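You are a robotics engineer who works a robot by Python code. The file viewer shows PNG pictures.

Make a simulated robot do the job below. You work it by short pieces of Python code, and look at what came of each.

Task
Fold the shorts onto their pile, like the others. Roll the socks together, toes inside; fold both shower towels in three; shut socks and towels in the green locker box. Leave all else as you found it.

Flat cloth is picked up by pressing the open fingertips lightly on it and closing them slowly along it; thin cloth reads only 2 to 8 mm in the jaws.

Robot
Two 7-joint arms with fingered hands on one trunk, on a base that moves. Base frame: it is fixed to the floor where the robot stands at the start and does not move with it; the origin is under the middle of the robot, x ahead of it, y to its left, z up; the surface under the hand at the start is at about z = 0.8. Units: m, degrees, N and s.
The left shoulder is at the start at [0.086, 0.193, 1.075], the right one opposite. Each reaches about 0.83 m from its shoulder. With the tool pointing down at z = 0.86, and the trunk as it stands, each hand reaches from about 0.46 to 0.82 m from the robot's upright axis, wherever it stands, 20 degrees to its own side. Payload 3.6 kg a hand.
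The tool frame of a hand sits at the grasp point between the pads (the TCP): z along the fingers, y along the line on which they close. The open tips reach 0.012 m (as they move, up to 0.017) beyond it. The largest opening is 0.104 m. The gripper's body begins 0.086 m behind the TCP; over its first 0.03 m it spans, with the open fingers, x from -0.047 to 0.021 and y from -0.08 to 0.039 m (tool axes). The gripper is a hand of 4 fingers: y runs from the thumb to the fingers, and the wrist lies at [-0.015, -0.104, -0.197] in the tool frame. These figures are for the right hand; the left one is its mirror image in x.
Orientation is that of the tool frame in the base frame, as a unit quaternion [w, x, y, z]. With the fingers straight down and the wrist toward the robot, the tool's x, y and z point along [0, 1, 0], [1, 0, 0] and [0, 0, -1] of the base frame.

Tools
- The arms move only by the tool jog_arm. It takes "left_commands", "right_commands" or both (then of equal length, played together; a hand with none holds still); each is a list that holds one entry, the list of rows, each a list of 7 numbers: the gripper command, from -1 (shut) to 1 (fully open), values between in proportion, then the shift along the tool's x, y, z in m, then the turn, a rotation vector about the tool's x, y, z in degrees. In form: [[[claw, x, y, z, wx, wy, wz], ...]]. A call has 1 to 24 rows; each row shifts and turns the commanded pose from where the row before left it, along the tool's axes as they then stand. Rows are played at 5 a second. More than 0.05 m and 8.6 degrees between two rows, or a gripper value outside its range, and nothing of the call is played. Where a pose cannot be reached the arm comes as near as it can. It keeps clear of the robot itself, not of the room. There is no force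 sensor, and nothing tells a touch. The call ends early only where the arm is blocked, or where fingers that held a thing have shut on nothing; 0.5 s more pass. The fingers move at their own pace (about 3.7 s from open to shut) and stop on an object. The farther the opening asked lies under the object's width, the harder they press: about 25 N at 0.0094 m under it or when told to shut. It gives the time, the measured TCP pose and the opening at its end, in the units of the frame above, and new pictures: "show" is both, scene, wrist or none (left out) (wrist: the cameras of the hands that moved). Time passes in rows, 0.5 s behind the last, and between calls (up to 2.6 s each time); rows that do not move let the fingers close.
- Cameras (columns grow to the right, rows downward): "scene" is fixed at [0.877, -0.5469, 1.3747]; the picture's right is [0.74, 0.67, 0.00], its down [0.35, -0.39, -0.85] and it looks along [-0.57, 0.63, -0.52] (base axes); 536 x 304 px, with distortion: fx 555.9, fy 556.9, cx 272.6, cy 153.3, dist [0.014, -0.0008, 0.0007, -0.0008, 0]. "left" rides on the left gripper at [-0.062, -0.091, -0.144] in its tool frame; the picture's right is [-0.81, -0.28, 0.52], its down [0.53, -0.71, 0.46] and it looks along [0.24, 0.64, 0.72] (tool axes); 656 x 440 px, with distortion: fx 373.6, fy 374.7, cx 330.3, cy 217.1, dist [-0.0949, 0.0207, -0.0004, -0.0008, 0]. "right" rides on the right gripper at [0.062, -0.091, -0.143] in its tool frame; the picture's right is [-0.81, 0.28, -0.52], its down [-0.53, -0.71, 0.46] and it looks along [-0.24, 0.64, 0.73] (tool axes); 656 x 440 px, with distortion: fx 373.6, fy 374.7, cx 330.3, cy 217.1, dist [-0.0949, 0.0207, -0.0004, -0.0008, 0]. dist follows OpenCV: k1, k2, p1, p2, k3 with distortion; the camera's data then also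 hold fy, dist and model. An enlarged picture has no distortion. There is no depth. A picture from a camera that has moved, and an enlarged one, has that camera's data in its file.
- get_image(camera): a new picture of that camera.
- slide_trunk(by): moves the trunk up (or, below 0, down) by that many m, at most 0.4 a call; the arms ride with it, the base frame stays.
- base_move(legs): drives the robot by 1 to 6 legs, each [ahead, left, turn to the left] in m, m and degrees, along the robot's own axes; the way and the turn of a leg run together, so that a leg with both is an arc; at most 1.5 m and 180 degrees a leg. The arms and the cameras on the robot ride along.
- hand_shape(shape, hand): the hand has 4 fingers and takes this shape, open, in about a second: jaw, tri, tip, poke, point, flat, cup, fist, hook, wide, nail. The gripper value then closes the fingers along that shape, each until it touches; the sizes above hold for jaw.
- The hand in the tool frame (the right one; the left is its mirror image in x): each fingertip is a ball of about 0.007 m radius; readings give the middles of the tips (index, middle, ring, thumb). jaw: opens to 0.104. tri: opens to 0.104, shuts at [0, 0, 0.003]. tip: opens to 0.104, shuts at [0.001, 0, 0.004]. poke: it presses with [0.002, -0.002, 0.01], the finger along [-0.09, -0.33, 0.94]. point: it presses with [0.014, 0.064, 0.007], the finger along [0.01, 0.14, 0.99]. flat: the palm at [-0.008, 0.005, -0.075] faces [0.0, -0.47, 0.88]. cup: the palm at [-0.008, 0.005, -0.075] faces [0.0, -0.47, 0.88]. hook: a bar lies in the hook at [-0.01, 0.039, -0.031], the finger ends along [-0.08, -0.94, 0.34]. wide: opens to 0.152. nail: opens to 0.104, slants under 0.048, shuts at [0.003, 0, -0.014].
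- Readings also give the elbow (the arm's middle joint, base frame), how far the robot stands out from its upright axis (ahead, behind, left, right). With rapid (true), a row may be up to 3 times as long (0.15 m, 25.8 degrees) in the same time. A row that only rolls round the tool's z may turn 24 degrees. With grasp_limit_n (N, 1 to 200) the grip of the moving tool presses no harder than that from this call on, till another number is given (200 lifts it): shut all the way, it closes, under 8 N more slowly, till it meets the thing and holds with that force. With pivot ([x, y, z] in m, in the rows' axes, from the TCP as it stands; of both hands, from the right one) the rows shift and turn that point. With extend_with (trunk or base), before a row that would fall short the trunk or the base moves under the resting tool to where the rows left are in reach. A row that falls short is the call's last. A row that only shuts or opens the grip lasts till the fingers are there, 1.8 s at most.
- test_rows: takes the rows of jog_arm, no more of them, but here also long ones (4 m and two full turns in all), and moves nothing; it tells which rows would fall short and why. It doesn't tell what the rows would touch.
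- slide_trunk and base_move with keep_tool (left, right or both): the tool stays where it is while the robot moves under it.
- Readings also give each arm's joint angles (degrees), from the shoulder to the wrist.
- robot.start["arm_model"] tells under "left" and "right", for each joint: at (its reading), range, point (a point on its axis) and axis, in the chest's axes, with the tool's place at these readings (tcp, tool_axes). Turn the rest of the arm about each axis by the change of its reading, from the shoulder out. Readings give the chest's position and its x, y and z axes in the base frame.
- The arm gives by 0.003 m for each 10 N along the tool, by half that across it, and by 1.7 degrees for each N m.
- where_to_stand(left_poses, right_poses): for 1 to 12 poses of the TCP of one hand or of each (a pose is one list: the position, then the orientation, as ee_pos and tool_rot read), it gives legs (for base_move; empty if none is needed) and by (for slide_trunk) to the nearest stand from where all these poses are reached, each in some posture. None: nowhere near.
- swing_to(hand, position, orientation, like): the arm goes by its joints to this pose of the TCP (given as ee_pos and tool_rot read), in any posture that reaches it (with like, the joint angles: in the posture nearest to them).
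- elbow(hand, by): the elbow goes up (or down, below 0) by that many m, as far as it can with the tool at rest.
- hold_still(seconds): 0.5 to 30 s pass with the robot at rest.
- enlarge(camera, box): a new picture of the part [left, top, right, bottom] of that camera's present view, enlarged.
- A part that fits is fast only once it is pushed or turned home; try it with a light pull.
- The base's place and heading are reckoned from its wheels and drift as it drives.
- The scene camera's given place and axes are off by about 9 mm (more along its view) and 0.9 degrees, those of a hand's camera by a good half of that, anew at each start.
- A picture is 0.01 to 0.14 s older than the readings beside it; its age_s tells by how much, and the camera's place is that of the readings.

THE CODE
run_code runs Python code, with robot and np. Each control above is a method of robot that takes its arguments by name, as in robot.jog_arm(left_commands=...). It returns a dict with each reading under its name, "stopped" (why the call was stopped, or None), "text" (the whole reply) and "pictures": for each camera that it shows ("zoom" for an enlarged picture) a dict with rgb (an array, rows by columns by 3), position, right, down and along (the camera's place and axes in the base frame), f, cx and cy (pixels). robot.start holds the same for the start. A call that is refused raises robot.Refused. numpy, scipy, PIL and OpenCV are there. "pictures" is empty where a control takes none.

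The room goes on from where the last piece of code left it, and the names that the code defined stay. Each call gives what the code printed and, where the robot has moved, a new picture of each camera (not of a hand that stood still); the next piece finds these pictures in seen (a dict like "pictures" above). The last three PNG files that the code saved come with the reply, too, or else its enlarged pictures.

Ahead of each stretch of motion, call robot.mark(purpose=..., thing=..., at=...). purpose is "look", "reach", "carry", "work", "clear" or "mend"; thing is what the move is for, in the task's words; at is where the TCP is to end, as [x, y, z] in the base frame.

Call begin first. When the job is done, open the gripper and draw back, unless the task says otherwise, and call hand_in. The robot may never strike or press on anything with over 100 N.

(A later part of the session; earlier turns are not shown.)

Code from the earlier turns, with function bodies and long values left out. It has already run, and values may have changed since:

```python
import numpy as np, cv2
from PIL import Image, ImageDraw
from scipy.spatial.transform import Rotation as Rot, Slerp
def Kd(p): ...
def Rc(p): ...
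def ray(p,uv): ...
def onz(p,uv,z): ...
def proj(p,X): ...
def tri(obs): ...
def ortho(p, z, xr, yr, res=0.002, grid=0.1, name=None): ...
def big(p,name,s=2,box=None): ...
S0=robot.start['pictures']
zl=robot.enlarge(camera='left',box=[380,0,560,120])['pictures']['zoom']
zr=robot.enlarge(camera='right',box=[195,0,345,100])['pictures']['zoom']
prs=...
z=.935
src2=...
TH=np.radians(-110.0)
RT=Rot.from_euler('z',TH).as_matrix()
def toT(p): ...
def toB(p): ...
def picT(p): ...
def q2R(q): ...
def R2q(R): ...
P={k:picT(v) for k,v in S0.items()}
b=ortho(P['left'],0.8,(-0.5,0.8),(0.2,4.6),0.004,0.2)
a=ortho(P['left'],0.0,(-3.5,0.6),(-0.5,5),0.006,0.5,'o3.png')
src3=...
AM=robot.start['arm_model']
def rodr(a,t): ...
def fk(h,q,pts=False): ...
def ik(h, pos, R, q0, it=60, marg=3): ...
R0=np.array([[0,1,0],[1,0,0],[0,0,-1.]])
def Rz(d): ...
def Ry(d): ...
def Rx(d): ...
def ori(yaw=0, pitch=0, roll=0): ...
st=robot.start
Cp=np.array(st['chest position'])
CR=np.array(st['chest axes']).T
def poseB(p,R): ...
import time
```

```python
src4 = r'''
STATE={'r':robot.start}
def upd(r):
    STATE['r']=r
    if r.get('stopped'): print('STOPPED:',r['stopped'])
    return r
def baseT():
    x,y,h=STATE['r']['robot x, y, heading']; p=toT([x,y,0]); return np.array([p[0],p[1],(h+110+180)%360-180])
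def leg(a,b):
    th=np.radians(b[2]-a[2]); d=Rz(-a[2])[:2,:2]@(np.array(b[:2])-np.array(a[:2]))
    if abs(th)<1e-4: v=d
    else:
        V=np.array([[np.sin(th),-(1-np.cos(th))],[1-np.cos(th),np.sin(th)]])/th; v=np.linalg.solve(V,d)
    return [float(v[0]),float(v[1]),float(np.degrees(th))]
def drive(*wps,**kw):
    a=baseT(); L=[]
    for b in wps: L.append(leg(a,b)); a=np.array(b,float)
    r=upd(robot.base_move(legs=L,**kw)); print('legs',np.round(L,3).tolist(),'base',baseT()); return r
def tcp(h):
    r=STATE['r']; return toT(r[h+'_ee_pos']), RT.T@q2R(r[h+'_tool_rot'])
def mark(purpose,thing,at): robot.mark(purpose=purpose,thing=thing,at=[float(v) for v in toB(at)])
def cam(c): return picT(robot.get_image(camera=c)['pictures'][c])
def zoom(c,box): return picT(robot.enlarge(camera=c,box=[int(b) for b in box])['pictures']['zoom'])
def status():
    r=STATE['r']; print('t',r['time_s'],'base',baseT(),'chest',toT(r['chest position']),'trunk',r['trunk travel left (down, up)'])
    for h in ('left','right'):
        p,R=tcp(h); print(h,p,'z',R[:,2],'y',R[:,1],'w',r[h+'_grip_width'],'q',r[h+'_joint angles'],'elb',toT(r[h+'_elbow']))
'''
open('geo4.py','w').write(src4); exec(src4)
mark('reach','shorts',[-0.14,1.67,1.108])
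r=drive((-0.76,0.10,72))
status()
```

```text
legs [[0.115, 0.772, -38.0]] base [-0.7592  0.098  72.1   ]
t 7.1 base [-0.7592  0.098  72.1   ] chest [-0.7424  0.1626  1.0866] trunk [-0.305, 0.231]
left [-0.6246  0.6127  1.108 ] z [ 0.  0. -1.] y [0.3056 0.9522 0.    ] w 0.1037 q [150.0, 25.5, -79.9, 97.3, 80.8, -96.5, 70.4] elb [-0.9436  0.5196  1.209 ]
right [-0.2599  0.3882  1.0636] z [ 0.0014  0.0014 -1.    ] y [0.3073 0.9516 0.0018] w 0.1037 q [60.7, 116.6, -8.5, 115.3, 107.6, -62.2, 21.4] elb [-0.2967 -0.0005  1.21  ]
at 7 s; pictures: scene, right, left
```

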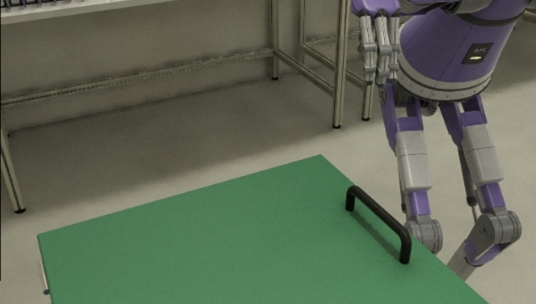

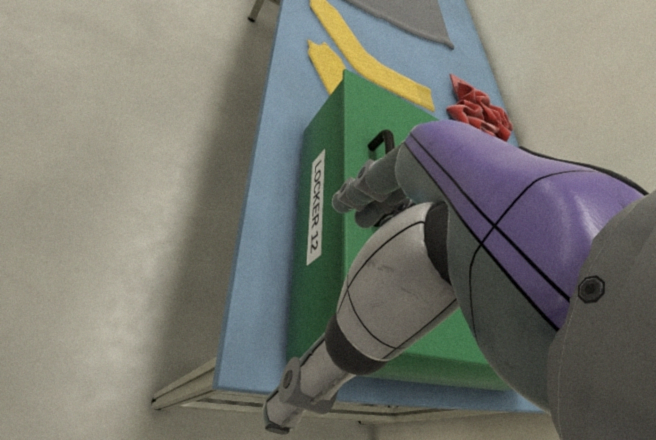

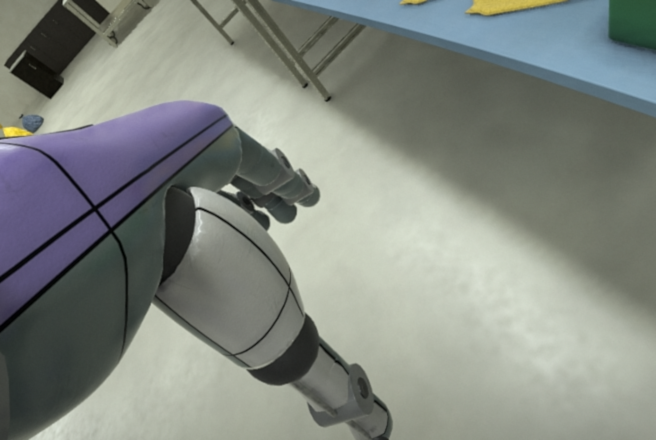

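```python
A1={k:picT(v) for k,v in seen.items()}
z1=zoom('scene',[330,0,536,304]); big(z1,'z1.png',2)
b=baseT(); Rb=Rz(b[2]); ob=np.array([b[0],b[1],0])
def body(p,uv,y):
    v=Rb.T@ray(p,uv); o=Rb.T@(p['position']-ob); return o+v*(y-o[1])/v[1]
for n,uv,y in (('rknee',(425,235),-0.1),('lknee',(500,228),0.1),('belly label',(481,50),0),('ring front',(475,92),0),('hipR',(405,115),-0.1)):
    print(n,body(A1['scene'],uv,y))
z2=zoom('right',[240,0,540,200]); big(z2,'z2.png',1.5)
z3=zoom('left',[150,0,450,130]); big(z3,'z3.png',1.5)
print('leg feet',onz(A1['left'],[(328,100),(305,86),(232,44)],0),onz(A1['right'],[(157,408),(252,20)],0))
print('table corner',onz(A1['right'],[(217,389)],0.8))
```

```text
rknee [ 0.1945 -0.1     0.5001]
lknee [0.1917 0.1    0.4922]
belly label [0.1089 0.     0.9342]
ring front [0.1196 0.     0.8388]
hipR [-0.0104 -0.1     0.7229]
leg feet [[-0.1832  2.3571  0.    ]
 [-0.1798  2.654   0.    ]
 [-0.1769  4.134   0.    ]] [[-0.1789  0.4046  0.    ]
 [-0.1633  2.3585  0.    ]]
table corner [[-0.2363  0.3713  0.8   ]]
at 7 s; pictures: z1.png, z2.png, z3.png
```

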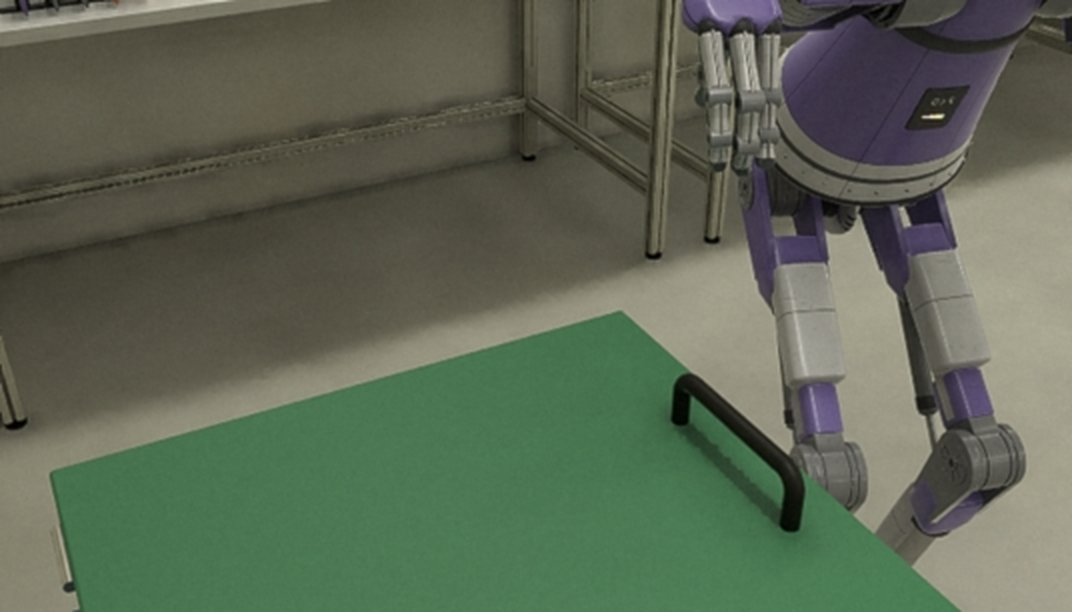

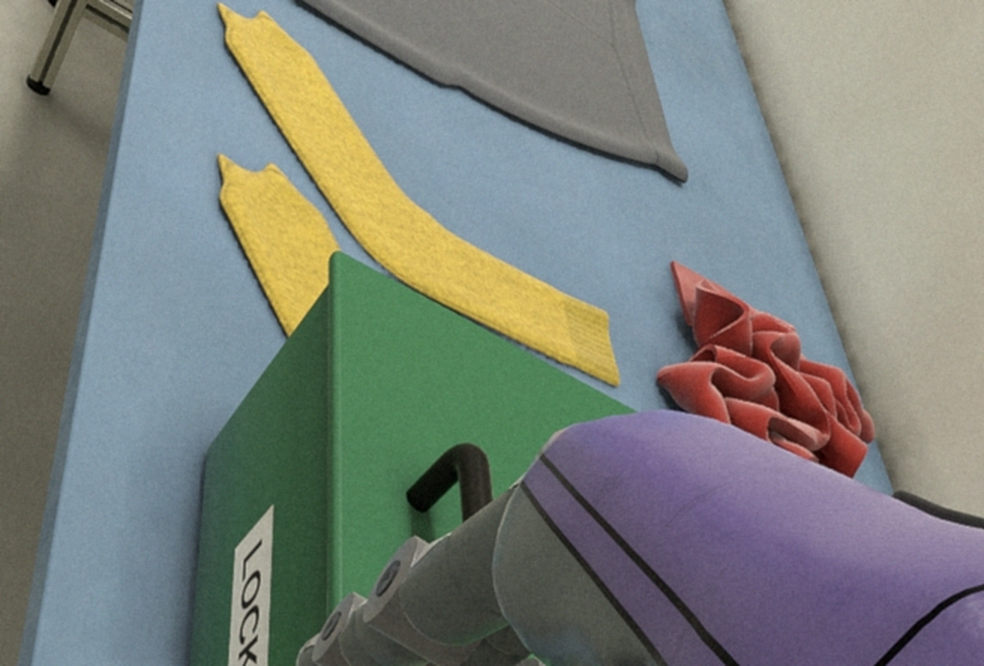

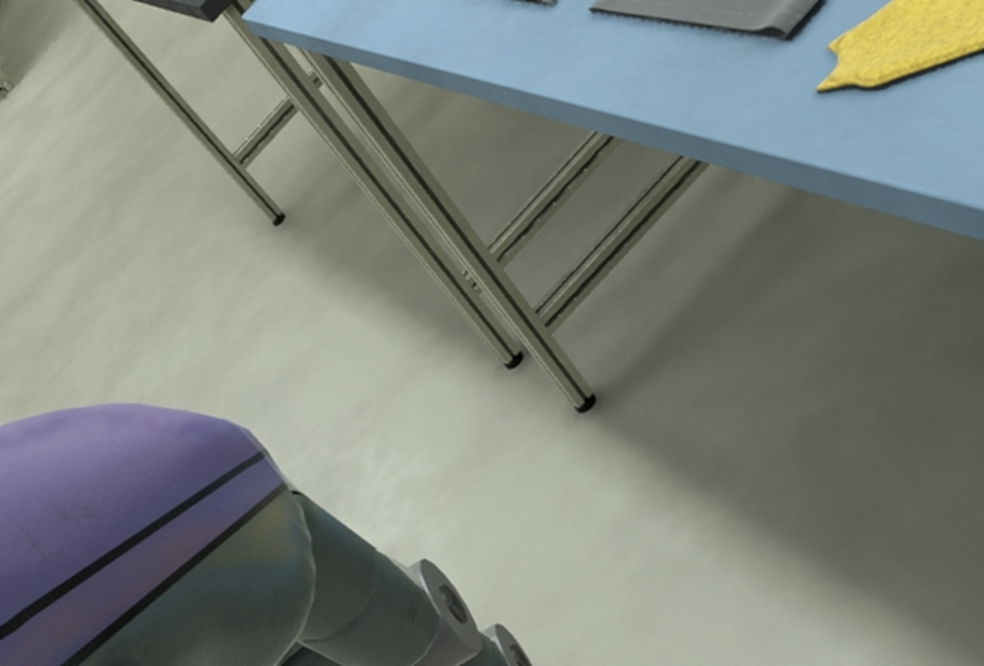

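```python
src5 = r'''
def vrot(a,t):
    a=np.asarray(a,float); a=a/np.linalg.norm(a); return Rot.from_rotvec(np.outer(np.atleast_1d(t),a)).as_matrix()
def sp1(a,u,v):
    u=u-np.outer(u@a,a); v=v-np.outer(v@a,a); return np.arctan2(np.cross(u,v)@a,(u*v).sum(1))
def dec3(a1,a2,a3,R):
    # R(n,3,3)=rot(a1)rot(a2)rot(a3)
    n=len(R); v=R@a3; c=a1@a2
    al=(c*(a2@a3)-v@a1)/(c*c-1); be=(c*(v@a1)-a2@a3)/(c*c-1); x=np.cross(a1,a2)
    g2=(1-al**2-be**2-2*al*be*c)/(x@x); g=np.sqrt(np.maximum(g2,0)); out=[]
    for s in (1,-1):
        z=np.outer(al,a1)+np.outer(be,a2)+s*np.outer(g,x)
        t2=sp1(a2,np.tile(a3,(n,1)),z); t1=sp1(a1,z,v)
        Rr=np.transpose(vrot(a1,t1)@vrot(a2,t2),(0,2,1))@R
        w=np.cross(a3,a2); t3=sp1(a3,np.tile(w,(n,1)),Rr@w)
        out.append(np.stack([t1,t2,t3],1))
    return out
ARM={}
for h in ('left','right'):
    m=AM[h]; A=np.array(m['axis']); A/=np.linalg.norm(A,axis=1,keepdims=True); Pp=np.array(m['point'])
    Rt=np.array(m['tool_axes']).T; u,s,vt=np.linalg.svd(Rt); Rt=u@vt
    q4=np.arange(m['range'][3][0],m['range'][3][1]+.01,0.5)
    W=Pp[3]+vrot(A[3],np.radians(q4-m['at'][3]))@(Pp[5]-Pp[3])
    d=np.linalg.norm(W-Pp[1],axis=1); k=d.argmax()
    ARM[h]=dict(A=A,P=Pp,Rt=Rt,wt=Rt.T@(Pp[5]-np.array(m['tcp'])),q4=q4[k:],d=d[k:],at=np.array(m['at']),rg=np.array(m['range']))
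PSI=np.radians(np.arange(0,360,6.))
def aik(h,pos,R):
    # chest axes; returns q (n,7), margin to limits (deg), elbow (n,3), wrist
    a=ARM[h];A=a['A'];P=a['P'];W=pos+R@a['wt'];v=W-P[1];d=np.linalg.norm(v)
    if d>a['d'][0] or d<a['d'][-1]: return None
    q4=np.interp(-d,-a['d'],a['q4']); R4=vrot(A[3],np.radians(q4-a['at'][3]))[0]
    w0=P[3]+R4@(P[5]-P[3])-P[1]; ax=np.cross(w0,v); R00=vrot(ax,np.arctan2(np.linalg.norm(ax),w0@v))[0]
    Rs=vrot(v,PSI)@R00; Rw=np.transpose(Rs@R4,(0,2,1))@(R@a['Rt'].T); E=P[1]+Rs@(P[3]-P[1])
    Q=[]
    for s in dec3(A[0],A[1],A[2],Rs):
        for w in dec3(A[4],A[5],A[6],Rw):
            q=np.c_[np.degrees(s),np.zeros(len(s)),np.degrees(w)]+a['at']; q[:,3]=q4; Q.append(q)
    Q=np.vstack(Q); mid=a['rg'].mean(1); Q=(Q-mid+180)%360-180+mid
    mg=np.minimum(Q-a['rg'][:,0],a['rg'][:,1]-Q).min(1)
    return Q,mg,np.tile(E,(4,1)),W
def segd(P,a,b):
    t=np.clip(((P-a)@(b-a))/((b-a)@(b-a)),0,1); return np.linalg.norm(P-a-t[...,None]*(b-a),axis=-1)
def reach(h,p,R,Cp,CR,full=False):
    # p,R in robot axes. best margin (deg), with rough trunk clearance; only wrist branch q6<0
    s=aik(h,CR.T@(np.asarray(p)-Cp),CR.T@R)
    if s is None: return (-99,None,None) if full else -99
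    Q,mg,E,W=s
    a,b=np.array([0,0,-0.28]),np.array([0,0,0.0])
    cl=np.min([segd(E+t*(W-E),a,b) for t in (0,.33,.66,1)],0)
    mg=np.minimum(mg,(cl-0.19)*500); Ez=(E@CR.T+Cp)
    mg=np.minimum(mg,(Ez[:,2]-0.87)*500)
    mg=np.where(Q[:,5]<10,mg,-99)
    k=mg.argmax(); return (mg[k],Q[k],Ez[k]) if full else mg[k]
'''
open('geo5.py','w').write(src5); exec(src5)
print(ARM['left']['d'][[0,-1]],ARM['left']['q4'][0],ARM['left']['wt'])
m,q,E=reach('left',np.array([0.5338,0.0258,1.108]),ori(),Cp,CR,True); print(m,q,E,CR@fk('left',q)[0]+Cp)
t=time.time()
def rmap(h,R,z=0.815,Cp=Cp,CR=CR):
    rows=[]
    for x in np.arange(0.85,0.19,-0.05):
        s=''
        for y in np.arange(0.6,-0.61,-0.1):
            m=reach(h,[x,y,z],R,Cp,CR); s+=(str(min(9,int(m//4))) if m>=1 else '.')
        rows.append(s)
    return rows
opts=[(0,0,0),(0,-20,0),(-45,0,0),(-45,-20,0),(-90,0,0),(-90,30,0),(-135,0,0),(45,0,0),(90,0,0)]
M=[rmap('left',ori(*o)) for o in opts]
print('     '+'  '.join(f'{str(o):13s}' for o in opts))
for i,x in enumerate(np.arange(0.85,0.19,-0.05)): print(f'{x:.2f} '+'  '.join(m[i] for m in M))
print(time.time()-t)
```

```text
[0.6028 0.242 ] 11.0 [ 0.015  -0.1044 -0.1972]
18.541061461262075 [149.9986  25.5364 -79.8964  97.3422  80.789  -96.4589  70.4052] [0.3476 0.3012 1.2089] [0.5338 0.0258 1.108 ]
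     (0, 0, 0)      (0, -20, 0)    (-45, 0, 0)    (-45, -20, 0)  (-90, 0, 0)    (-90, 30, 0)   (-135, 0, 0)   (45, 0, 0)     (90, 0, 0)   
0.85 .............  .............  .............  .............  .............  .............  .............  .............  .............
0.80 .............  .............  .............  .............  .............  .............  .............  .............  .............
0.75 ...9995......  .............  .............  .............  .............  .............  .............  ..498........  .............
0.70 ..999983.....  ...698.......  ...89994.....  .............  .............  .............  .............  .899983......  ...3.........
0.65 .9999995.....  ..99997......  ..9999971....  ...9997......  ....797......  ......6......  .............  7999885......  .87654.......
0.60 799999961....  .9999994.....  .49999994....  ..999994.....  ...89997.....  ....69995....  .....2.......  99987762.....  8765542......
0.55 999867972....  .99999960....  .99999995....  .99999961....  ..7999994....  ...4888972...  ...45673.....  99977663.....  9655443......
0.50 998544672....  999988972....  .999767961...  599999972....  .48999995....  ..06888994...  ..367886.....  99655663.....  87542220.....
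0.45 995211462....  999655772....  8996434761...  999766883....  .589988961...  ..368899950..  .25689983....  97422453.....  98630010.....
0.40 9830..252....  996322572....  9984102451...  998533583....  .688655872...  ..478767961..  .46789994....  951..222.....  9642.........
0.35 962...021....  9841.0262....  9962...251...  995201363....  3796323572...  ..477434761..  257866795....  83....01.....  8410.221.....
0.30 950.....0....  972...042....  8850....30...  9840..143....  47841.0362...  .1474212561..  4685334750...  72...........  72...240.....
0.25 95...........  861.....1....  883..........  872.....2....  5762...151...  .14630.0351..  5773102550...  61...........  50....2......
0.20 94...........  75...........  673..........  661.....0....  5750.....0...  .1461...140..  6751...34....  60...........  4............
1.1148436069488525
at 7 s; pictures: none, as the robot has not moved
```

```python
src6=r'''
MASK={'right':np.array([(405,122),(470,122),(520,145),(656,192),(656,440),(550,440),(482,357),(457,308),(385,368),(332,412),(290,438),(260,422),(263,388),(323,330),(342,260),(358,228),(330,208),(358,160)],np.int32),
'left':np.array([(235,108),(190,98),(100,122),(0,133),(0,440),(20,440),(120,360),(155,300),(250,372),(305,400),(355,440),(395,440),(375,372),(322,325),(305,270),(280,228),(322,205),(290,148)],np.int32)}
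CAMT={}
for h in ('left','right'):
    p0=robot.start['pictures'][h]; Rt=q2R(robot.start[h+'_tool_rot']); pe=np.array(robot.start[h+'_ee_pos'])
    CAMT[h]={k:Rt.T@(p0[k]-(pe if k=='position' else 0)) for k in ('position','right','down','along')}
def vcam(h,p,R):
    q={k:v for k,v in robot.start['pictures'][h].items() if k!='rgb'}
    for k in ('right','down','along'): q[k]=R@CAMT[h][k]
    q['position']=np.asarray(p)+R@CAMT[h]['position']; return q
def visible(h,p,R,X):
    uv=proj(vcam(h,p,R),np.array(X,float)); out=[]
    for u in uv:
        out.append(bool(np.isfinite(u[0]) and 3<u[0]<653 and 3<u[1]<437 and cv2.pointPolygonTest(MASK[h],(float(u[0]),float(u[1])),False)<0))
    return out
'''
open('geo6.py','w').write(src6); exec(src6)
pts_sh=[(-0.16,1.32,.8),(0.33,1.43,.8),(0.33,1.86,.8),(-0.16,1.97,.8),(0.03,1.645,.8)]
pts_pile=[(-0.1,2.05,.84),(0.18,2.05,.84),(0.18,2.33,.84),(-0.1,2.35,.84)]
pts_sock=[(-0.15,1.05,.8),(-0.15,1.25,.8),(0.17,1.05,.8),(0.17,.87,.8),(-0.05,.85,.8)]
hl={'left':np.array([0.5338,0.0258,1.108]),'right':np.array([0.4319,-0.3902,1.0634])}
f=lambda v:''.join('#' if a else '.' for a in v)
for X0,Y0,hd in [(-0.7,1.0,45),(-0.7,1.2,40),(-0.7,1.4,40),(-0.65,1.5,40),(-0.6,1.6,40),(-0.6,1.6,30),(-0.55,1.7,30),(-0.55,1.7,45),(-0.7,1.7,30),(-0.65,1.5,20),(-0.55,1.7,0),(-0.47,1.72,-25)]:
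    s=''
    for h in hl:
        p=np.array([X0,Y0,0])+Rz(hd)@hl[h]; R=Rz(hd)@ori()
        s+=f' {h}: '+f(visible(h,p,R,pts_sh))+' '+f(visible(h,p,R,pts_pile))+' '+f(visible(h,p,R,pts_sock))
    print(X0,Y0,hd,s)
```

```text
-0.7 1.0 45  left: #.#.# .##. ..... right: ##... .... ##.#.
-0.7 1.2 40  left: ..#.# .##. ..... right: ##..# .... .##..
-0.7 1.4 40  left: ..### ###. ..... right: ..#.# .... .....
-0.65 1.5 40  left: ..##. ###. ..... right: ..#.# .... .....
-0.6 1.6 40  left: ..##. ###. ..... right: .##.# .#.. .....
-0.6 1.6 30  left: ..##. ##.. ..... right: ..#.# .... .....
-0.55 1.7 30  left: ..##. ##.. ..... right: ..#.# .... .....
-0.55 1.7 45  left: ...#. #### ..... right: ..... .#.. .....
-0.7 1.7 30  left: ..##. ###. ..... right: ..#.# .... .....
-0.65 1.5 20  left: .#### .... ..... right: ##..# .... .###.
-0.55 1.7 0  left: .##.# ..#. ..... right: ##... .... .#...
-0.47 1.72 -25  left: .##.. .... ..#.. right: #.... .... ####.
at 7 s; pictures: none, as the robot has not moved
```

```python
mark('reach','shorts',[-0.2,1.95,1.108])
r=drive((-0.64,1.54,43))
status()
```

```text
legs [[1.295, 0.68, -29.1]] base [-0.6352  1.5201 43.5   ]
t 14.5 base [-0.6352  1.5201 43.5   ] chest [-0.5843  1.5662  1.0866] trunk [-0.305, 0.231]
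left [-0.2647  1.9043  1.1084] z [ 0.  0. -1.] y [0.7262 0.6875 0.    ] w 0.1037 q [150.0, 25.5, -79.9, 97.3, 80.8, -96.5, 70.4] elb [-0.5886  1.9769  1.209 ]
right [-0.0527  1.5322  1.0636] z [ 0.0017  0.0011 -1.    ] y [0.7276 0.686  0.002 ] w 0.1037 q [60.7, 116.6, -8.4, 115.3, 107.6, -62.2, 21.4] elb [-0.2722  1.2099  1.21  ]
at 14 s; pictures: scene, right, left
```

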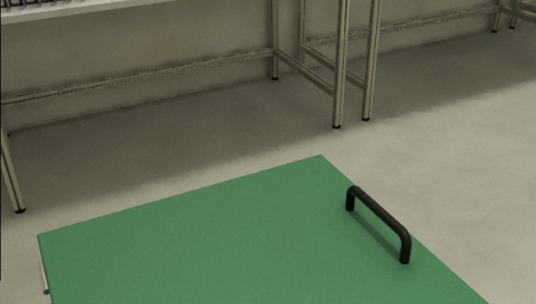

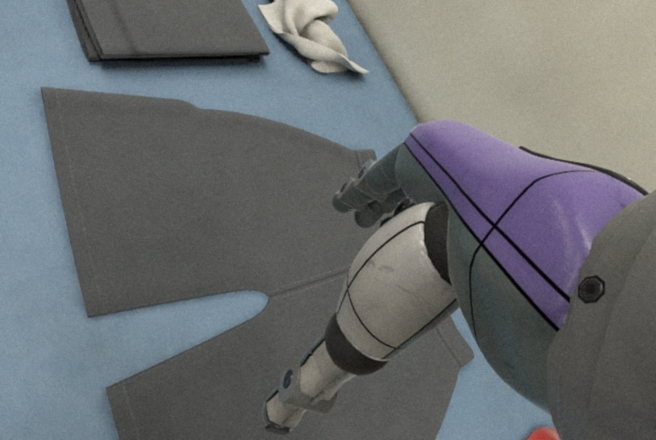

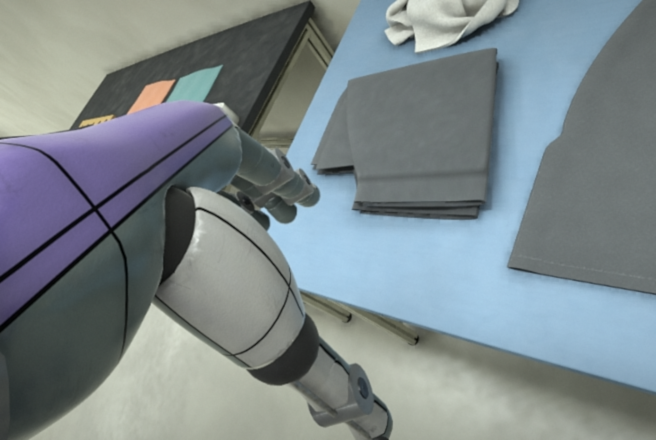

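```python
A2={k:picT(v) for k,v in seen.items()}
zp1=zoom('left',[295,35,520,235]); big(zp1,'z1.png',1.8)
zp2=zoom('right',[50,0,290,100]); big(zp2,'z2.png',1.8)
zp3=zoom('left',[330,150,500,235]); big(zp3,'z3.png',1.8)
```

```text
at 14 s; pictures: z1.png, z2.png, z3.png
```

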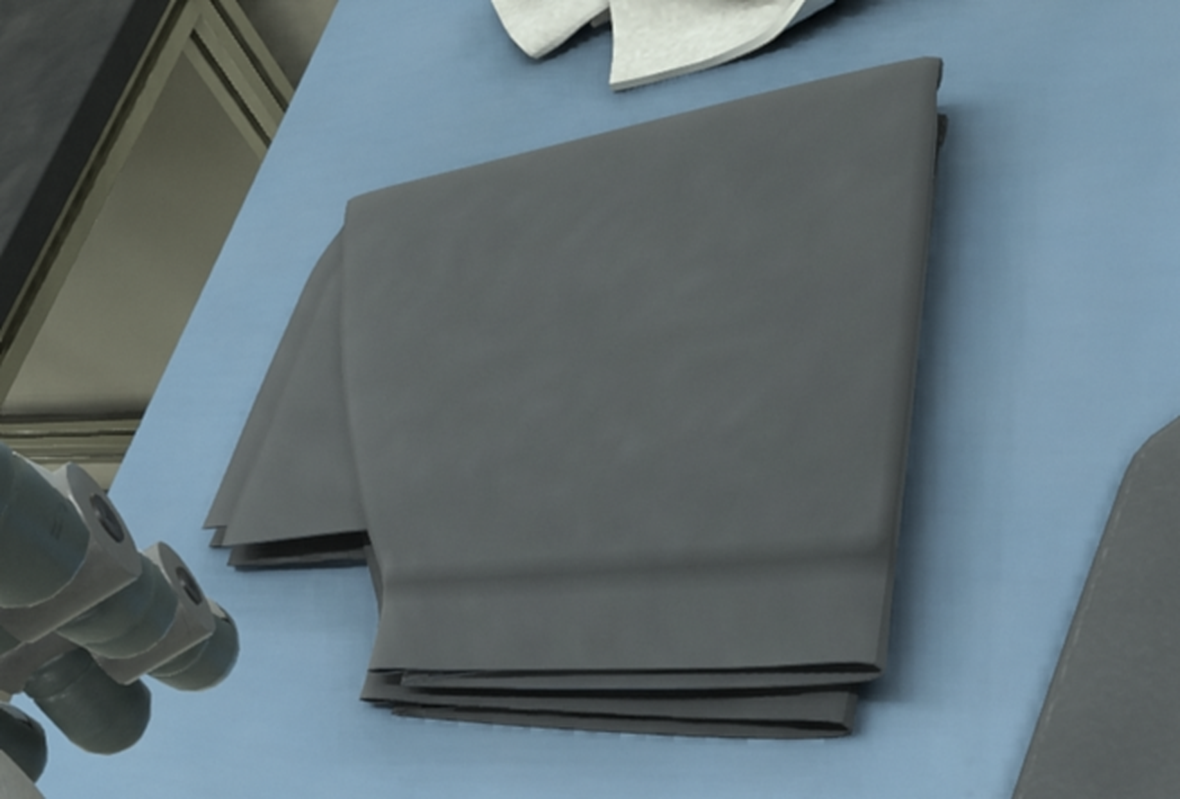

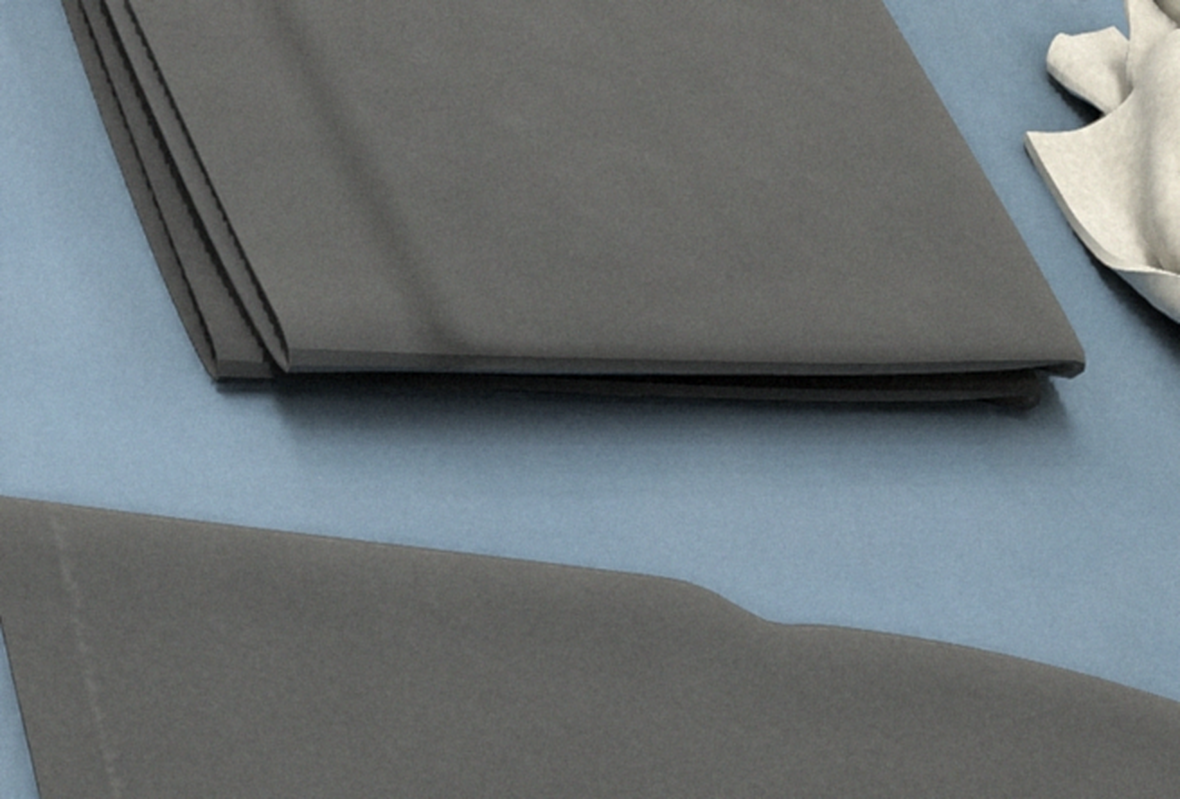

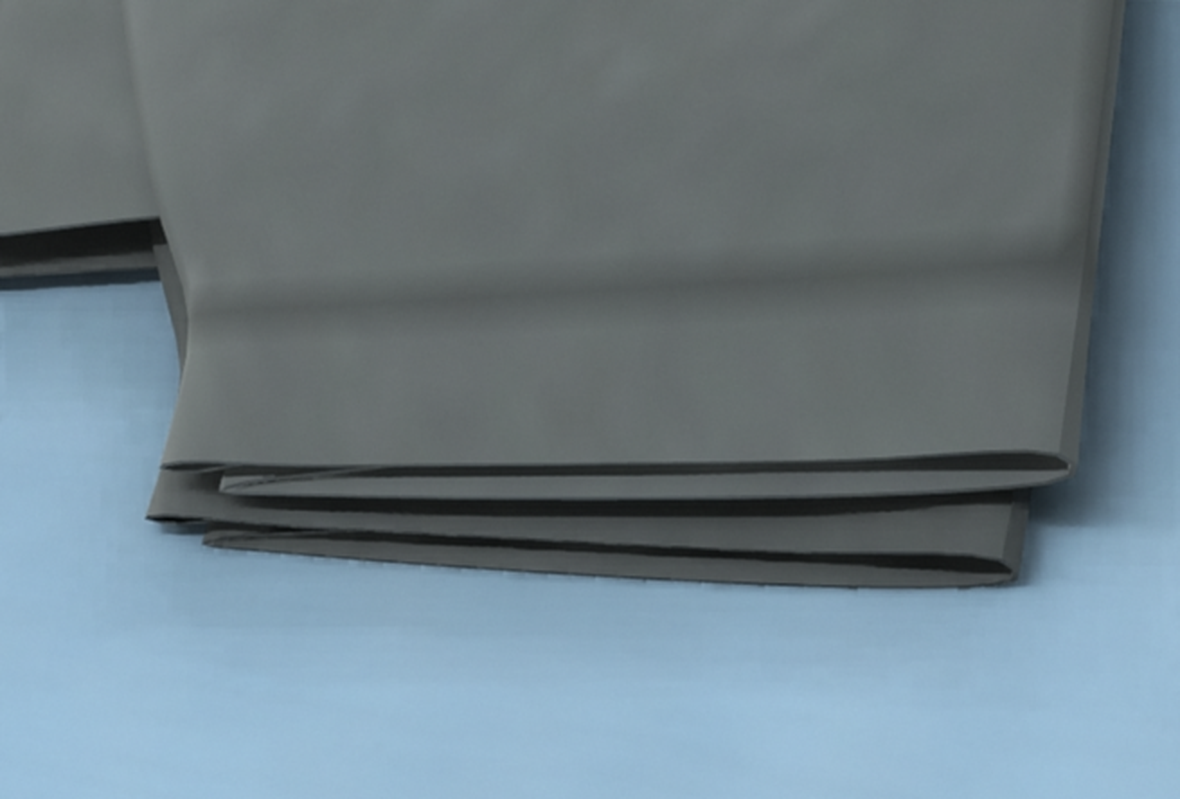

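```python
a=ortho(A2['left'],0.805,(-0.3,0.55),(1.2,2.55),0.00125,0.1,'o1.png')
b=ortho(A2['right'],0.805,(-0.3,0.55),(1.2,2.55),0.00125,0.1,'o2.png')
zt=zoom('left',[60,0,330,140]); big(zt,'z3.png',1.8)
```

```text
at 14 s; pictures: o1.png, o2.png, z3.png
```

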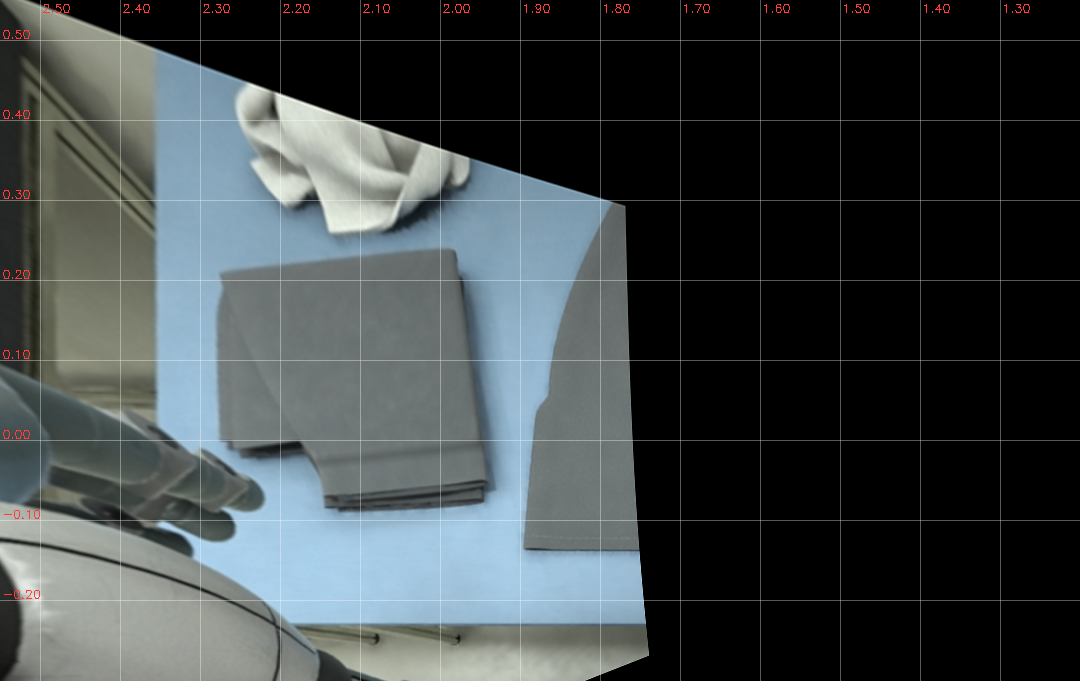

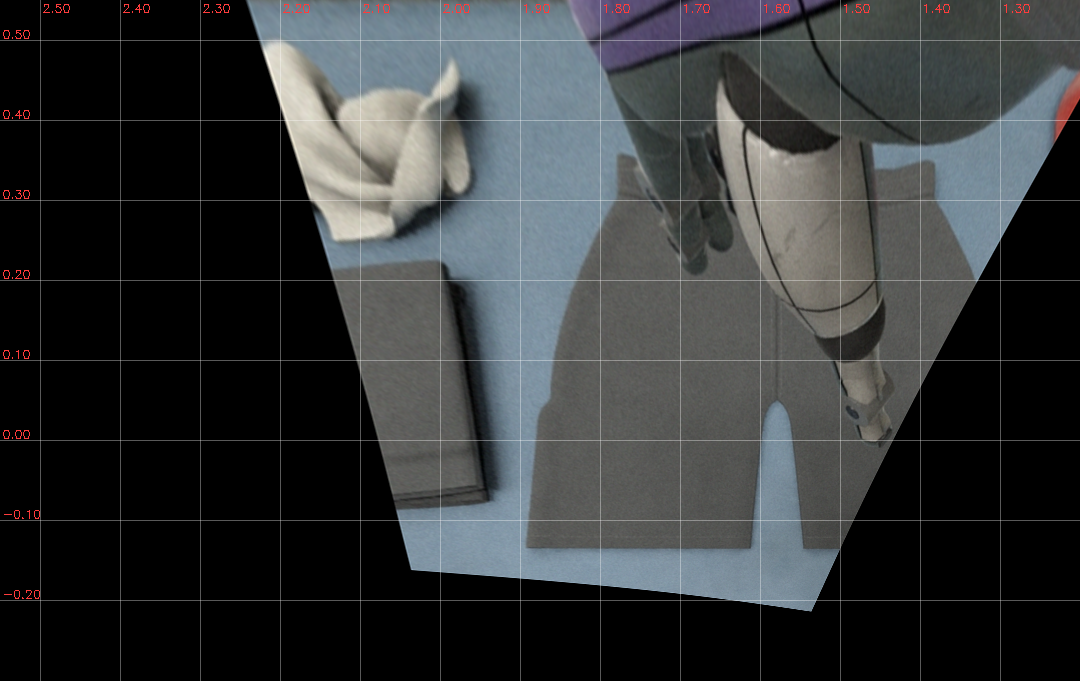

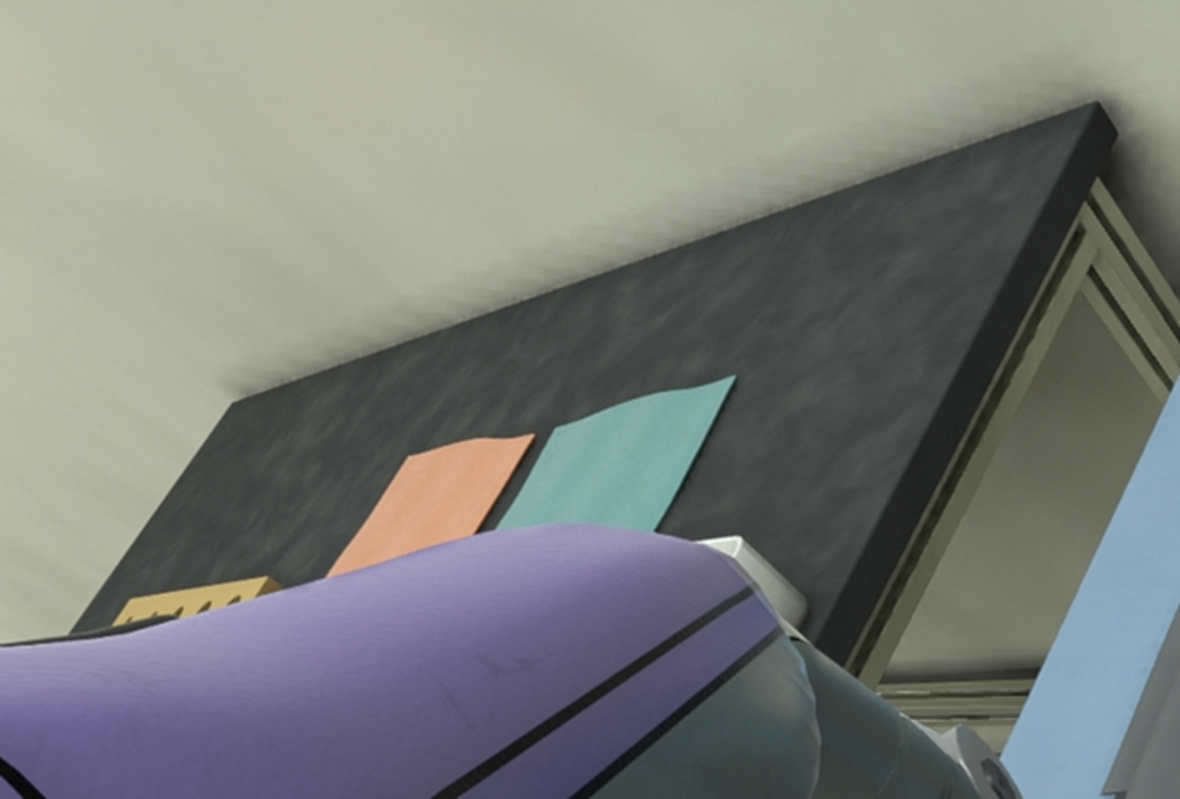

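```python
s=1.8
for n,a,b in (('top waist R',(880,667),(289,352)),('top far R',(941,59),(1085,360)),('low waist R',(853,733),(217,378)),('white corner',(611,87),(1026,136))):
    print(n,tri([(zp1,np.array(a)/s),(zp2,np.array(b)/s)]))
print('hem corner L',tri([(A2['left'],(508,267)),(A2['right'],(41.5,87.5))]))
print('pile pts',onz(zp1,np.array([(880,667),(941,59),(347,203),(204,526),(370,670),(368,532),(228,567)])/s,0.82))
def toR(b,p,R): return Rz(-b[2])@(np.asarray(p,float)-[b[0],b[1],0]),Rz(-b[2])@R
def mreach(b,h,p,R,C=None):
    pr,Rr=toR(b,p,R); return reach(h,pr,Rr,*(C or (Cp,CR)))
def score(b,L): return min(mreach(b,*l) for l in L)
def best(L,X0=-0.45,Ys=np.arange(1.2,2.2,0.04),hs=np.arange(-50,31,10),n=4):
    res=[]
    for Y0 in Ys:
        for hd in hs:
            m=99
            for l in L:
                m=min(m,mreach((X0,Y0,hd),*l))
                if m<-20:break
            res.append((round(float(m),1),round(float(Y0),2),int(hd)))
    return sorted(res)[::-1][:n]
for wx,hx in ((0.31,-0.10),(0.27,-0.08)):
  for yl,yr in ((-45,45),(-70,70),(0,0),(-45,-45),(-70,-70)):
    wy=1.42 if wx>0.3 else 1.405
    st_=[('left',[wx,wy,0.81],ori(yl)),('right',[hx,1.31,0.81],ori(yr))]
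    en_=[('left',[wx,3.158-wy,0.82],ori(yl)),('right',[hx,3.158-1.31,0.82],ori(yr))]
    print(wx,hx,yl,yr,'start',best(st_,n=2),'end',best(en_,n=2),'both',best(st_+en_,n=2))
```

```text
top waist R (array([-0.0596,  1.9359,  0.8204]), [0.0003355123449710524, 0.0003355123449709608])
top far R (array([0.201 , 1.9687, 0.8322]), [0.0020532201374901236, 0.0020532201374904952])
low waist R (array([-0.074 ,  1.946 ,  0.7989]), [0.00010240748896144914, 0.00010240748896157575])
white corner (array([0.2544, 2.1357, 0.8034]), [0.002583924159221017, 0.002583924159221509])
hem corner L (array([-0.1334,  1.8956,  0.8001]), [0.0006145679529678321, 0.0006145679529679007])
pile pts [[-0.0591  1.9362  0.82  ]
 [ 0.2184  1.9747  0.82  ]
 [ 0.1886  2.2583  0.82  ]
 [-0.0107  2.2577  0.82  ]
 [-0.0781  2.1328  0.82  ]
 [-0.0118  2.1614  0.82  ]
 [-0.0326  2.2318  0.82  ]]
0.31 -0.1 -45 45 start [(50.7, 1.68, -50), (48.3, 1.64, -50)] end [(34.2, 2.04, -50), (33.5, 2.08, -50)] both [(-2.7, 1.72, -40), (-4.2, 1.76, -50)]
0.31 -0.1 -70 70 start [(42.5, 1.64, -50), (41.9, 1.6, -40)] end [(31.9, 1.96, -40), (31.7, 1.92, -40)] both [(-10.7, 1.72, -50), (-15.5, 1.64, -40)]
0.31 -0.1 0 0 start [(40.5, 1.72, -50), (35.0, 1.68, -50)] end [(23.2, 2.08, -50), (22.3, 2.0, -50)] both [(-11.6, 1.76, -50), (-16.1, 1.72, -50)]
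0.31 -0.1 -45 -45 start [(35.1, 1.72, -50), (33.5, 1.76, -50)] end [(23.0, 2.08, -50), (20.7, 2.04, -40)] both [(-21.5, 1.2, -40), (-22.6, 1.76, -50)]
0.31 -0.1 -70 -70 start [(30.5, 1.68, -50), (27.0, 1.64, -50)] end [(8.6, 2.04, -50), (5.2, 1.96, -40)] both [(-22.4, 1.28, -50), (-23.2, 1.24, -40)]
0.27 -0.08 -45 45 start [(48.9, 1.68, -40), (47.2, 1.72, -50)] end [(42.7, 2.12, -50), (39.5, 2.08, -50)] both [(3.4, 1.76, -40), (0.9, 1.8, -50)]
0.27 -0.08 -70 70 start [(50.5, 1.6, -40), (48.2, 1.64, -40)] end [(39.5, 2.0, -40), (39.4, 2.04, -40)] both [(-2.7, 1.72, -40), (-6.1, 1.76, -50)]
0.27 -0.08 0 0 start [(43.9, 1.72, -50), (42.4, 1.76, -50)] end [(29.8, 2.12, -50), (27.8, 2.08, -50)] both [(-12.2, 1.64, -20), (-13.2, 1.68, -30)]
0.27 -0.08 -45 -45 start [(43.6, 1.76, -50), (39.8, 1.72, -50)] end [(27.5, 2.12, -50), (27.1, 2.16, -50)] both [(-20.1, 1.8, -50), (-20.8, 1.76, -40)]
0.27 -0.08 -70 -70 start [(34.1, 1.76, -50), (32.5, 1.72, -50)] end [(18.7, 2.12, -50), (15.6, 2.04, -40)] both [(-24.4, 1.2, -30), (-24.9, 1.28, -50)]
at 14 s; pictures: none, as the robot has not moved
```

```python
src7=r'''
from scipy.interpolate import PchipInterpolator
GR={'left':0.104,'right':0.104}; CMD={}; WMAX={'left':0.104,'right':0.104}
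def chest():
    r=STATE['r']; b=baseT(); p,R=toR(b,toT(r['chest position']),RT.T@np.array(r['chest axes']).T); return p,R
def toR(b,p,R): return Rz(-b[2])@(np.asarray(p,float)-[b[0],b[1],0]),Rz(-b[2])@R
def fromR(b,p,R): return Rz(b[2])@np.asarray(p,float)+[b[0],b[1],0],Rz(b[2])@R
def ang(A,B): return np.degrees(Rot.from_matrix(A.T@B).magnitude())
def sync(*hs):
    for h in hs or ('left','right'): CMD[h]=toR(baseT(),*tcp(h))
def cmd(h): return fromR(baseT(),*CMD[h])
def gv(h,w): return float(np.clip(2*w/WMAX[h]-1,-1,1))
def plan(left=None,right=None,v=0.04,w=7.5,ease=True,nmin=1):
    # each: list of (pos,R,opening); None keeps the value before
    W={}
    for h,L in (('left',left),('right',right)):
        if L is None: continue
        p,R=cmd(h); S=[(p,R,GR[h])]
        for a in L:
            a=list(a)+[None]*(3-len(a)); S.append(tuple(S[-1][i] if a[i] is None else (np.array(a[i],float) if i<2 else a[i]) for i in range(3)))
        W[h]=S
    n=len(next(iter(W.values()))); assert all(len(S)==n for S in W.values())
    vv=np.broadcast_to(v,n-1)
    c=[max(0.3,*[max(np.linalg.norm(S[i+1][0]-S[i][0])/vv[i],ang(S[i][1],S[i+1][1])/w,abs(S[i+1][2]-S[i][2])/0.0056) for S in W.values()]) for i in range(n-1)]
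    t=np.r_[0,np.cumsum(c)]; N=max(nmin,int(np.ceil(t[-1]+(1 if ease else 0)-1e-6)))
    while True:
        sp=np.ones(N)
        if ease and N>=3: sp[0]=sp[-1]=0.5
        ts=np.cumsum(sp)/sp.sum()*t[-1]; ts[-1]=t[-1]; out={}; ok=True
        for h,S in W.items():
            P=PchipInterpolator(t,np.array([s[0] for s in S]))(ts) if n>2 else np.array([S[0][0]+(S[1][0]-S[0][0])*a/t[-1] for a in ts])
            Rs=Slerp(t,Rot.from_matrix(np.array([s[1] for s in S])))(ts).as_matrix()
            G=np.interp(ts,t,[s[2] for s in S]); out[h]=list(zip(P,Rs,G))
            pv=S[0]
            for s in out[h]:
                if np.linalg.norm(s[0]-pv[0])>0.0495 or ang(s[1],pv[1])>8.5: ok=False
                pv=s
        if ok: return out
        N+=1
def mkrows(h,seq,start=None):
    p,R=start or cmd(h); rows=[]
    for p2,R2,g in seq:
        rows.append([gv(h,g)]+[float(x) for x in R.T@(p2-p)]+[float(x) for x in np.degrees(Rot.from_matrix(R.T@R2).as_rotvec())]); p,R=p2,R2
    return rows
def margins(pl,b=None):
    b=baseT() if b is None else b; C=chest()
    for h,seq in pl.items(): print(h,len(seq),'rows, margins',[int(reach(h,*toR(b,s[0],s[1]),*C)) for s in seq])
def test(pl):
    N=len(next(iter(pl.values()))); idx=np.unique(np.linspace(0,N-1,min(N,24)).round().astype(int))
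    r=robot.test_rows(**{h+'_commands':[mkrows(h,[seq[i] for i in idx])] for h,seq in pl.items()}); print('TEST:',r['text'][:900]); return r
def play(pl,tol=0.008,quiet=False,**kw):
    N=len(next(iter(pl.values()))); k=int(np.ceil(N/24)); cuts=np.linspace(0,N,k+1).round().astype(int)
    for a,b in zip(cuts[:-1],cuts[1:]):
        r=upd(robot.jog_arm(**{h+'_commands':[mkrows(h,seq[a:b])] for h,seq in pl.items()},**kw)); bad=bool(r.get('stopped'))
        for h,seq in pl.items():
            p,R=tcp(h); e=p-seq[b-1][0]; ea=ang(R,seq[b-1][1]); GR[h]=seq[b-1][2]
            CMD[h]=toR(baseT(),seq[b-1][0],seq[b-1][1])
            if np.linalg.norm(e)>tol or ea>4: bad=True
            if (b==N and not quiet) or bad: print(f"{h} at {p} err {np.round(e*1000,1)} mm {ea:.1f} deg, width {r[h+'_grip_width']}")
        if bad:
            print('OFF PATH:',r['text'][:400]); sync(*pl.keys()); return False
    return True
def go(left=None,right=None,v=0.04,w=7.5,ease=True,nmin=1,**kw): return play(plan(left,right,v,w,ease,nmin),**kw)
def tips(h):
    p,R=tcp(h); return np.array(STATE['r'][h+'_fingertips'])@R.T+p
'''
open('geo7.py','w').write(src7); exec(src7)
sync()
print(chest())
for pl_,pr_ in ((0,0),(25,-25),(30,-40)):
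    st_=[('left',[0.305,1.42,0.81],ori(-85)),('right',[-0.10,1.30,0.81],ori(90))]
    en_=[('left',[0.305,1.74,0.83],ori(-90,pl_)),('right',[-0.10,1.86,0.83],ori(90,pr_))]
    print(pl_,pr_,'start',best(st_,-0.47,hs=np.arange(-60,1,10),n=5),'\n end',best(en_,-0.47,hs=np.arange(-60,1,10),n=5))
```

```text
(array([ 0.0687, -0.0016,  1.0866]), array([[ 0.8294,  0.0011,  0.5586],
       [-0.0009,  1.    , -0.0007],
       [-0.5587,  0.0001,  0.8294]]))
0 0 start [(29.0, 1.56, -50), (27.2, 1.44, -40), (26.8, 1.52, -50), (26.2, 1.4, -40), (24.9, 1.6, -50)] 
 end [(5.9, 1.88, -50), (2.9, 1.96, -60), (0.3, 1.84, -50), (-0.8, 1.76, -40), (-1.3, 1.92, -60)]
25 -25 start [(29.0, 1.56, -50), (27.2, 1.44, -40), (26.8, 1.52, -50), (26.2, 1.4, -40), (24.9, 1.6, -50)] 
 end [(-1.8, 1.92, -50), (-2.9, 2.0, -60), (-7.9, 1.96, -60), (-8.0, 1.88, -50), (-13.3, 1.92, -60)]
30 -40 start [(29.0, 1.56, -50), (27.2, 1.44, -40), (26.8, 1.52, -50), (26.2, 1.4, -40), (24.9, 1.6, -50)] 
 end [(-10.2, 2.0, -60), (-15.9, 1.96, -60), (-17.6, 1.88, -50), (-21.9, 1.92, -60), (-24.8, 1.84, -50)]
at 14 s; pictures: none, as the robot has not moved
```

```python
hs=np.arange(-60,1,10)
for wx in (0.305,0.28):
  for yl,pl_,ro in ((-90,0,0),(-90,0,25),(-90,0,-25),(-75,0,0),(-75,20,0),(-75,20,20),(-75,20,-20),(-60,20,0)):
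    en_=[('left',[wx,1.75,0.83],ori(yl,pl_,ro)),('right',[-0.10,1.86,0.83],ori(90,-pl_))]
    print(wx,yl,pl_,ro,ori(yl,pl_,ro)[:,2].round(2),'end',best(en_,-0.45,Ys=np.arange(1.7,2.15,0.04),hs=hs,n=3))
print('other way')
hs=np.arange(0,61,10)
for yr in (90,75,60):
    st_=[('right',[0.305,1.42,0.81],ori(yr)),('left',[-0.10,1.30,0.81],ori(-90))]
    print(yr,'start',best(st_,-0.45,Ys=np.arange(0.9,1.5,0.04),hs=hs,n=3))
for pp in (0,25):
    en_=[('right',[0.305,1.74,0.83],ori(90,-pp)),('left',[-0.10,1.86,0.83],ori(-90,pp))]
    print(pp,'end',best(en_,-0.45,Ys=np.arange(1.2,1.9,0.04),hs=hs,n=3))
```

```text
0.305 -90 0 0 [ 0.  0. -1.] end [(22.6, 1.9, -40), (21.2, 1.98, -50), (17.1, 1.86, -40)]
0.305 -90 0 25 [ 0.42  0.   -0.91] end [(39.7, 2.06, -40), (39.1, 2.02, -40), (34.8, 1.9, -30)]
0.305 -90 0 -25 [-0.42 -0.   -0.91] end [(-99.0, 2.14, 0), (-99.0, 2.14, -10), (-99.0, 2.14, -20)]
0.305 -75 0 0 [ 0.  0. -1.] end [(29.0, 1.94, -40), (29.0, 1.86, -30), (26.1, 1.98, -40)]
0.305 -75 20 0 [ 0.09 -0.33 -0.94] end [(30.0, 1.94, -30), (29.9, 2.02, -40), (27.1, 1.98, -30)]
0.305 -75 20 20 [ 0.41 -0.22 -0.88] end [(39.7, 2.1, -40), (35.1, 2.06, -40), (34.0, 1.98, -30)]
0.305 -75 20 -20 [-0.25 -0.4  -0.88] end [(0.4, 1.9, -50), (0.2, 1.98, -60), (-4.9, 1.94, -60)]
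0.305 -60 20 0 [ 0.17 -0.3  -0.94] end [(38.6, 2.1, -40), (35.1, 2.06, -40), (34.0, 1.98, -30)]
0.28 -90 0 0 [ 0.  0. -1.] end [(29.0, 1.94, -40), (29.0, 1.86, -30), (25.5, 2.02, -50)]
0.28 -90 0 25 [ 0.42  0.   -0.91] end [(43.3, 2.06, -40), (39.1, 2.02, -40), (38.9, 2.1, -40)]
0.28 -90 0 -25 [-0.42 -0.   -0.91] end [(-99.0, 2.14, 0), (-99.0, 2.14, -10), (-99.0, 2.14, -20)]
0.28 -75 0 0 [ 0.  0. -1.] end [(34.8, 1.9, -30), (34.3, 1.98, -40), (33.6, 1.94, -30)]
0.28 -75 20 0 [ 0.09 -0.33 -0.94] end [(35.1, 2.06, -40), (34.0, 1.98, -30), (33.0, 2.02, -30)]
0.28 -75 20 20 [ 0.41 -0.22 -0.88] end [(41.7, 2.14, -40), (39.7, 2.1, -40), (35.1, 2.06, -40)]
0.28 -75 20 -20 [-0.25 -0.4  -0.88] end [(18.0, 1.94, -40), (17.2, 2.02, -50), (12.5, 2.1, -60)]
0.28 -60 20 0 [ 0.17 -0.3  -0.94] end [(39.7, 2.1, -40), (38.1, 2.14, -40), (35.1, 2.06, -40)]
other way
90 start [(17.2, 1.3, 40), (16.5, 1.22, 50), (11.8, 1.14, 60)]
75 start [(29.0, 1.3, 30), (28.9, 1.22, 40), (25.4, 1.14, 50)]
60 start [(35.5, 1.26, 30), (34.2, 1.18, 40), (32.3, 1.34, 20)]
0 end [(37.5, 1.68, 40), (36.8, 1.72, 40), (34.8, 1.56, 50)]
25 end [(36.7, 1.76, 40), (35.6, 1.8, 40), (33.1, 1.72, 40)]
at 14 s; pictures: none, as the robot has not moved
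```

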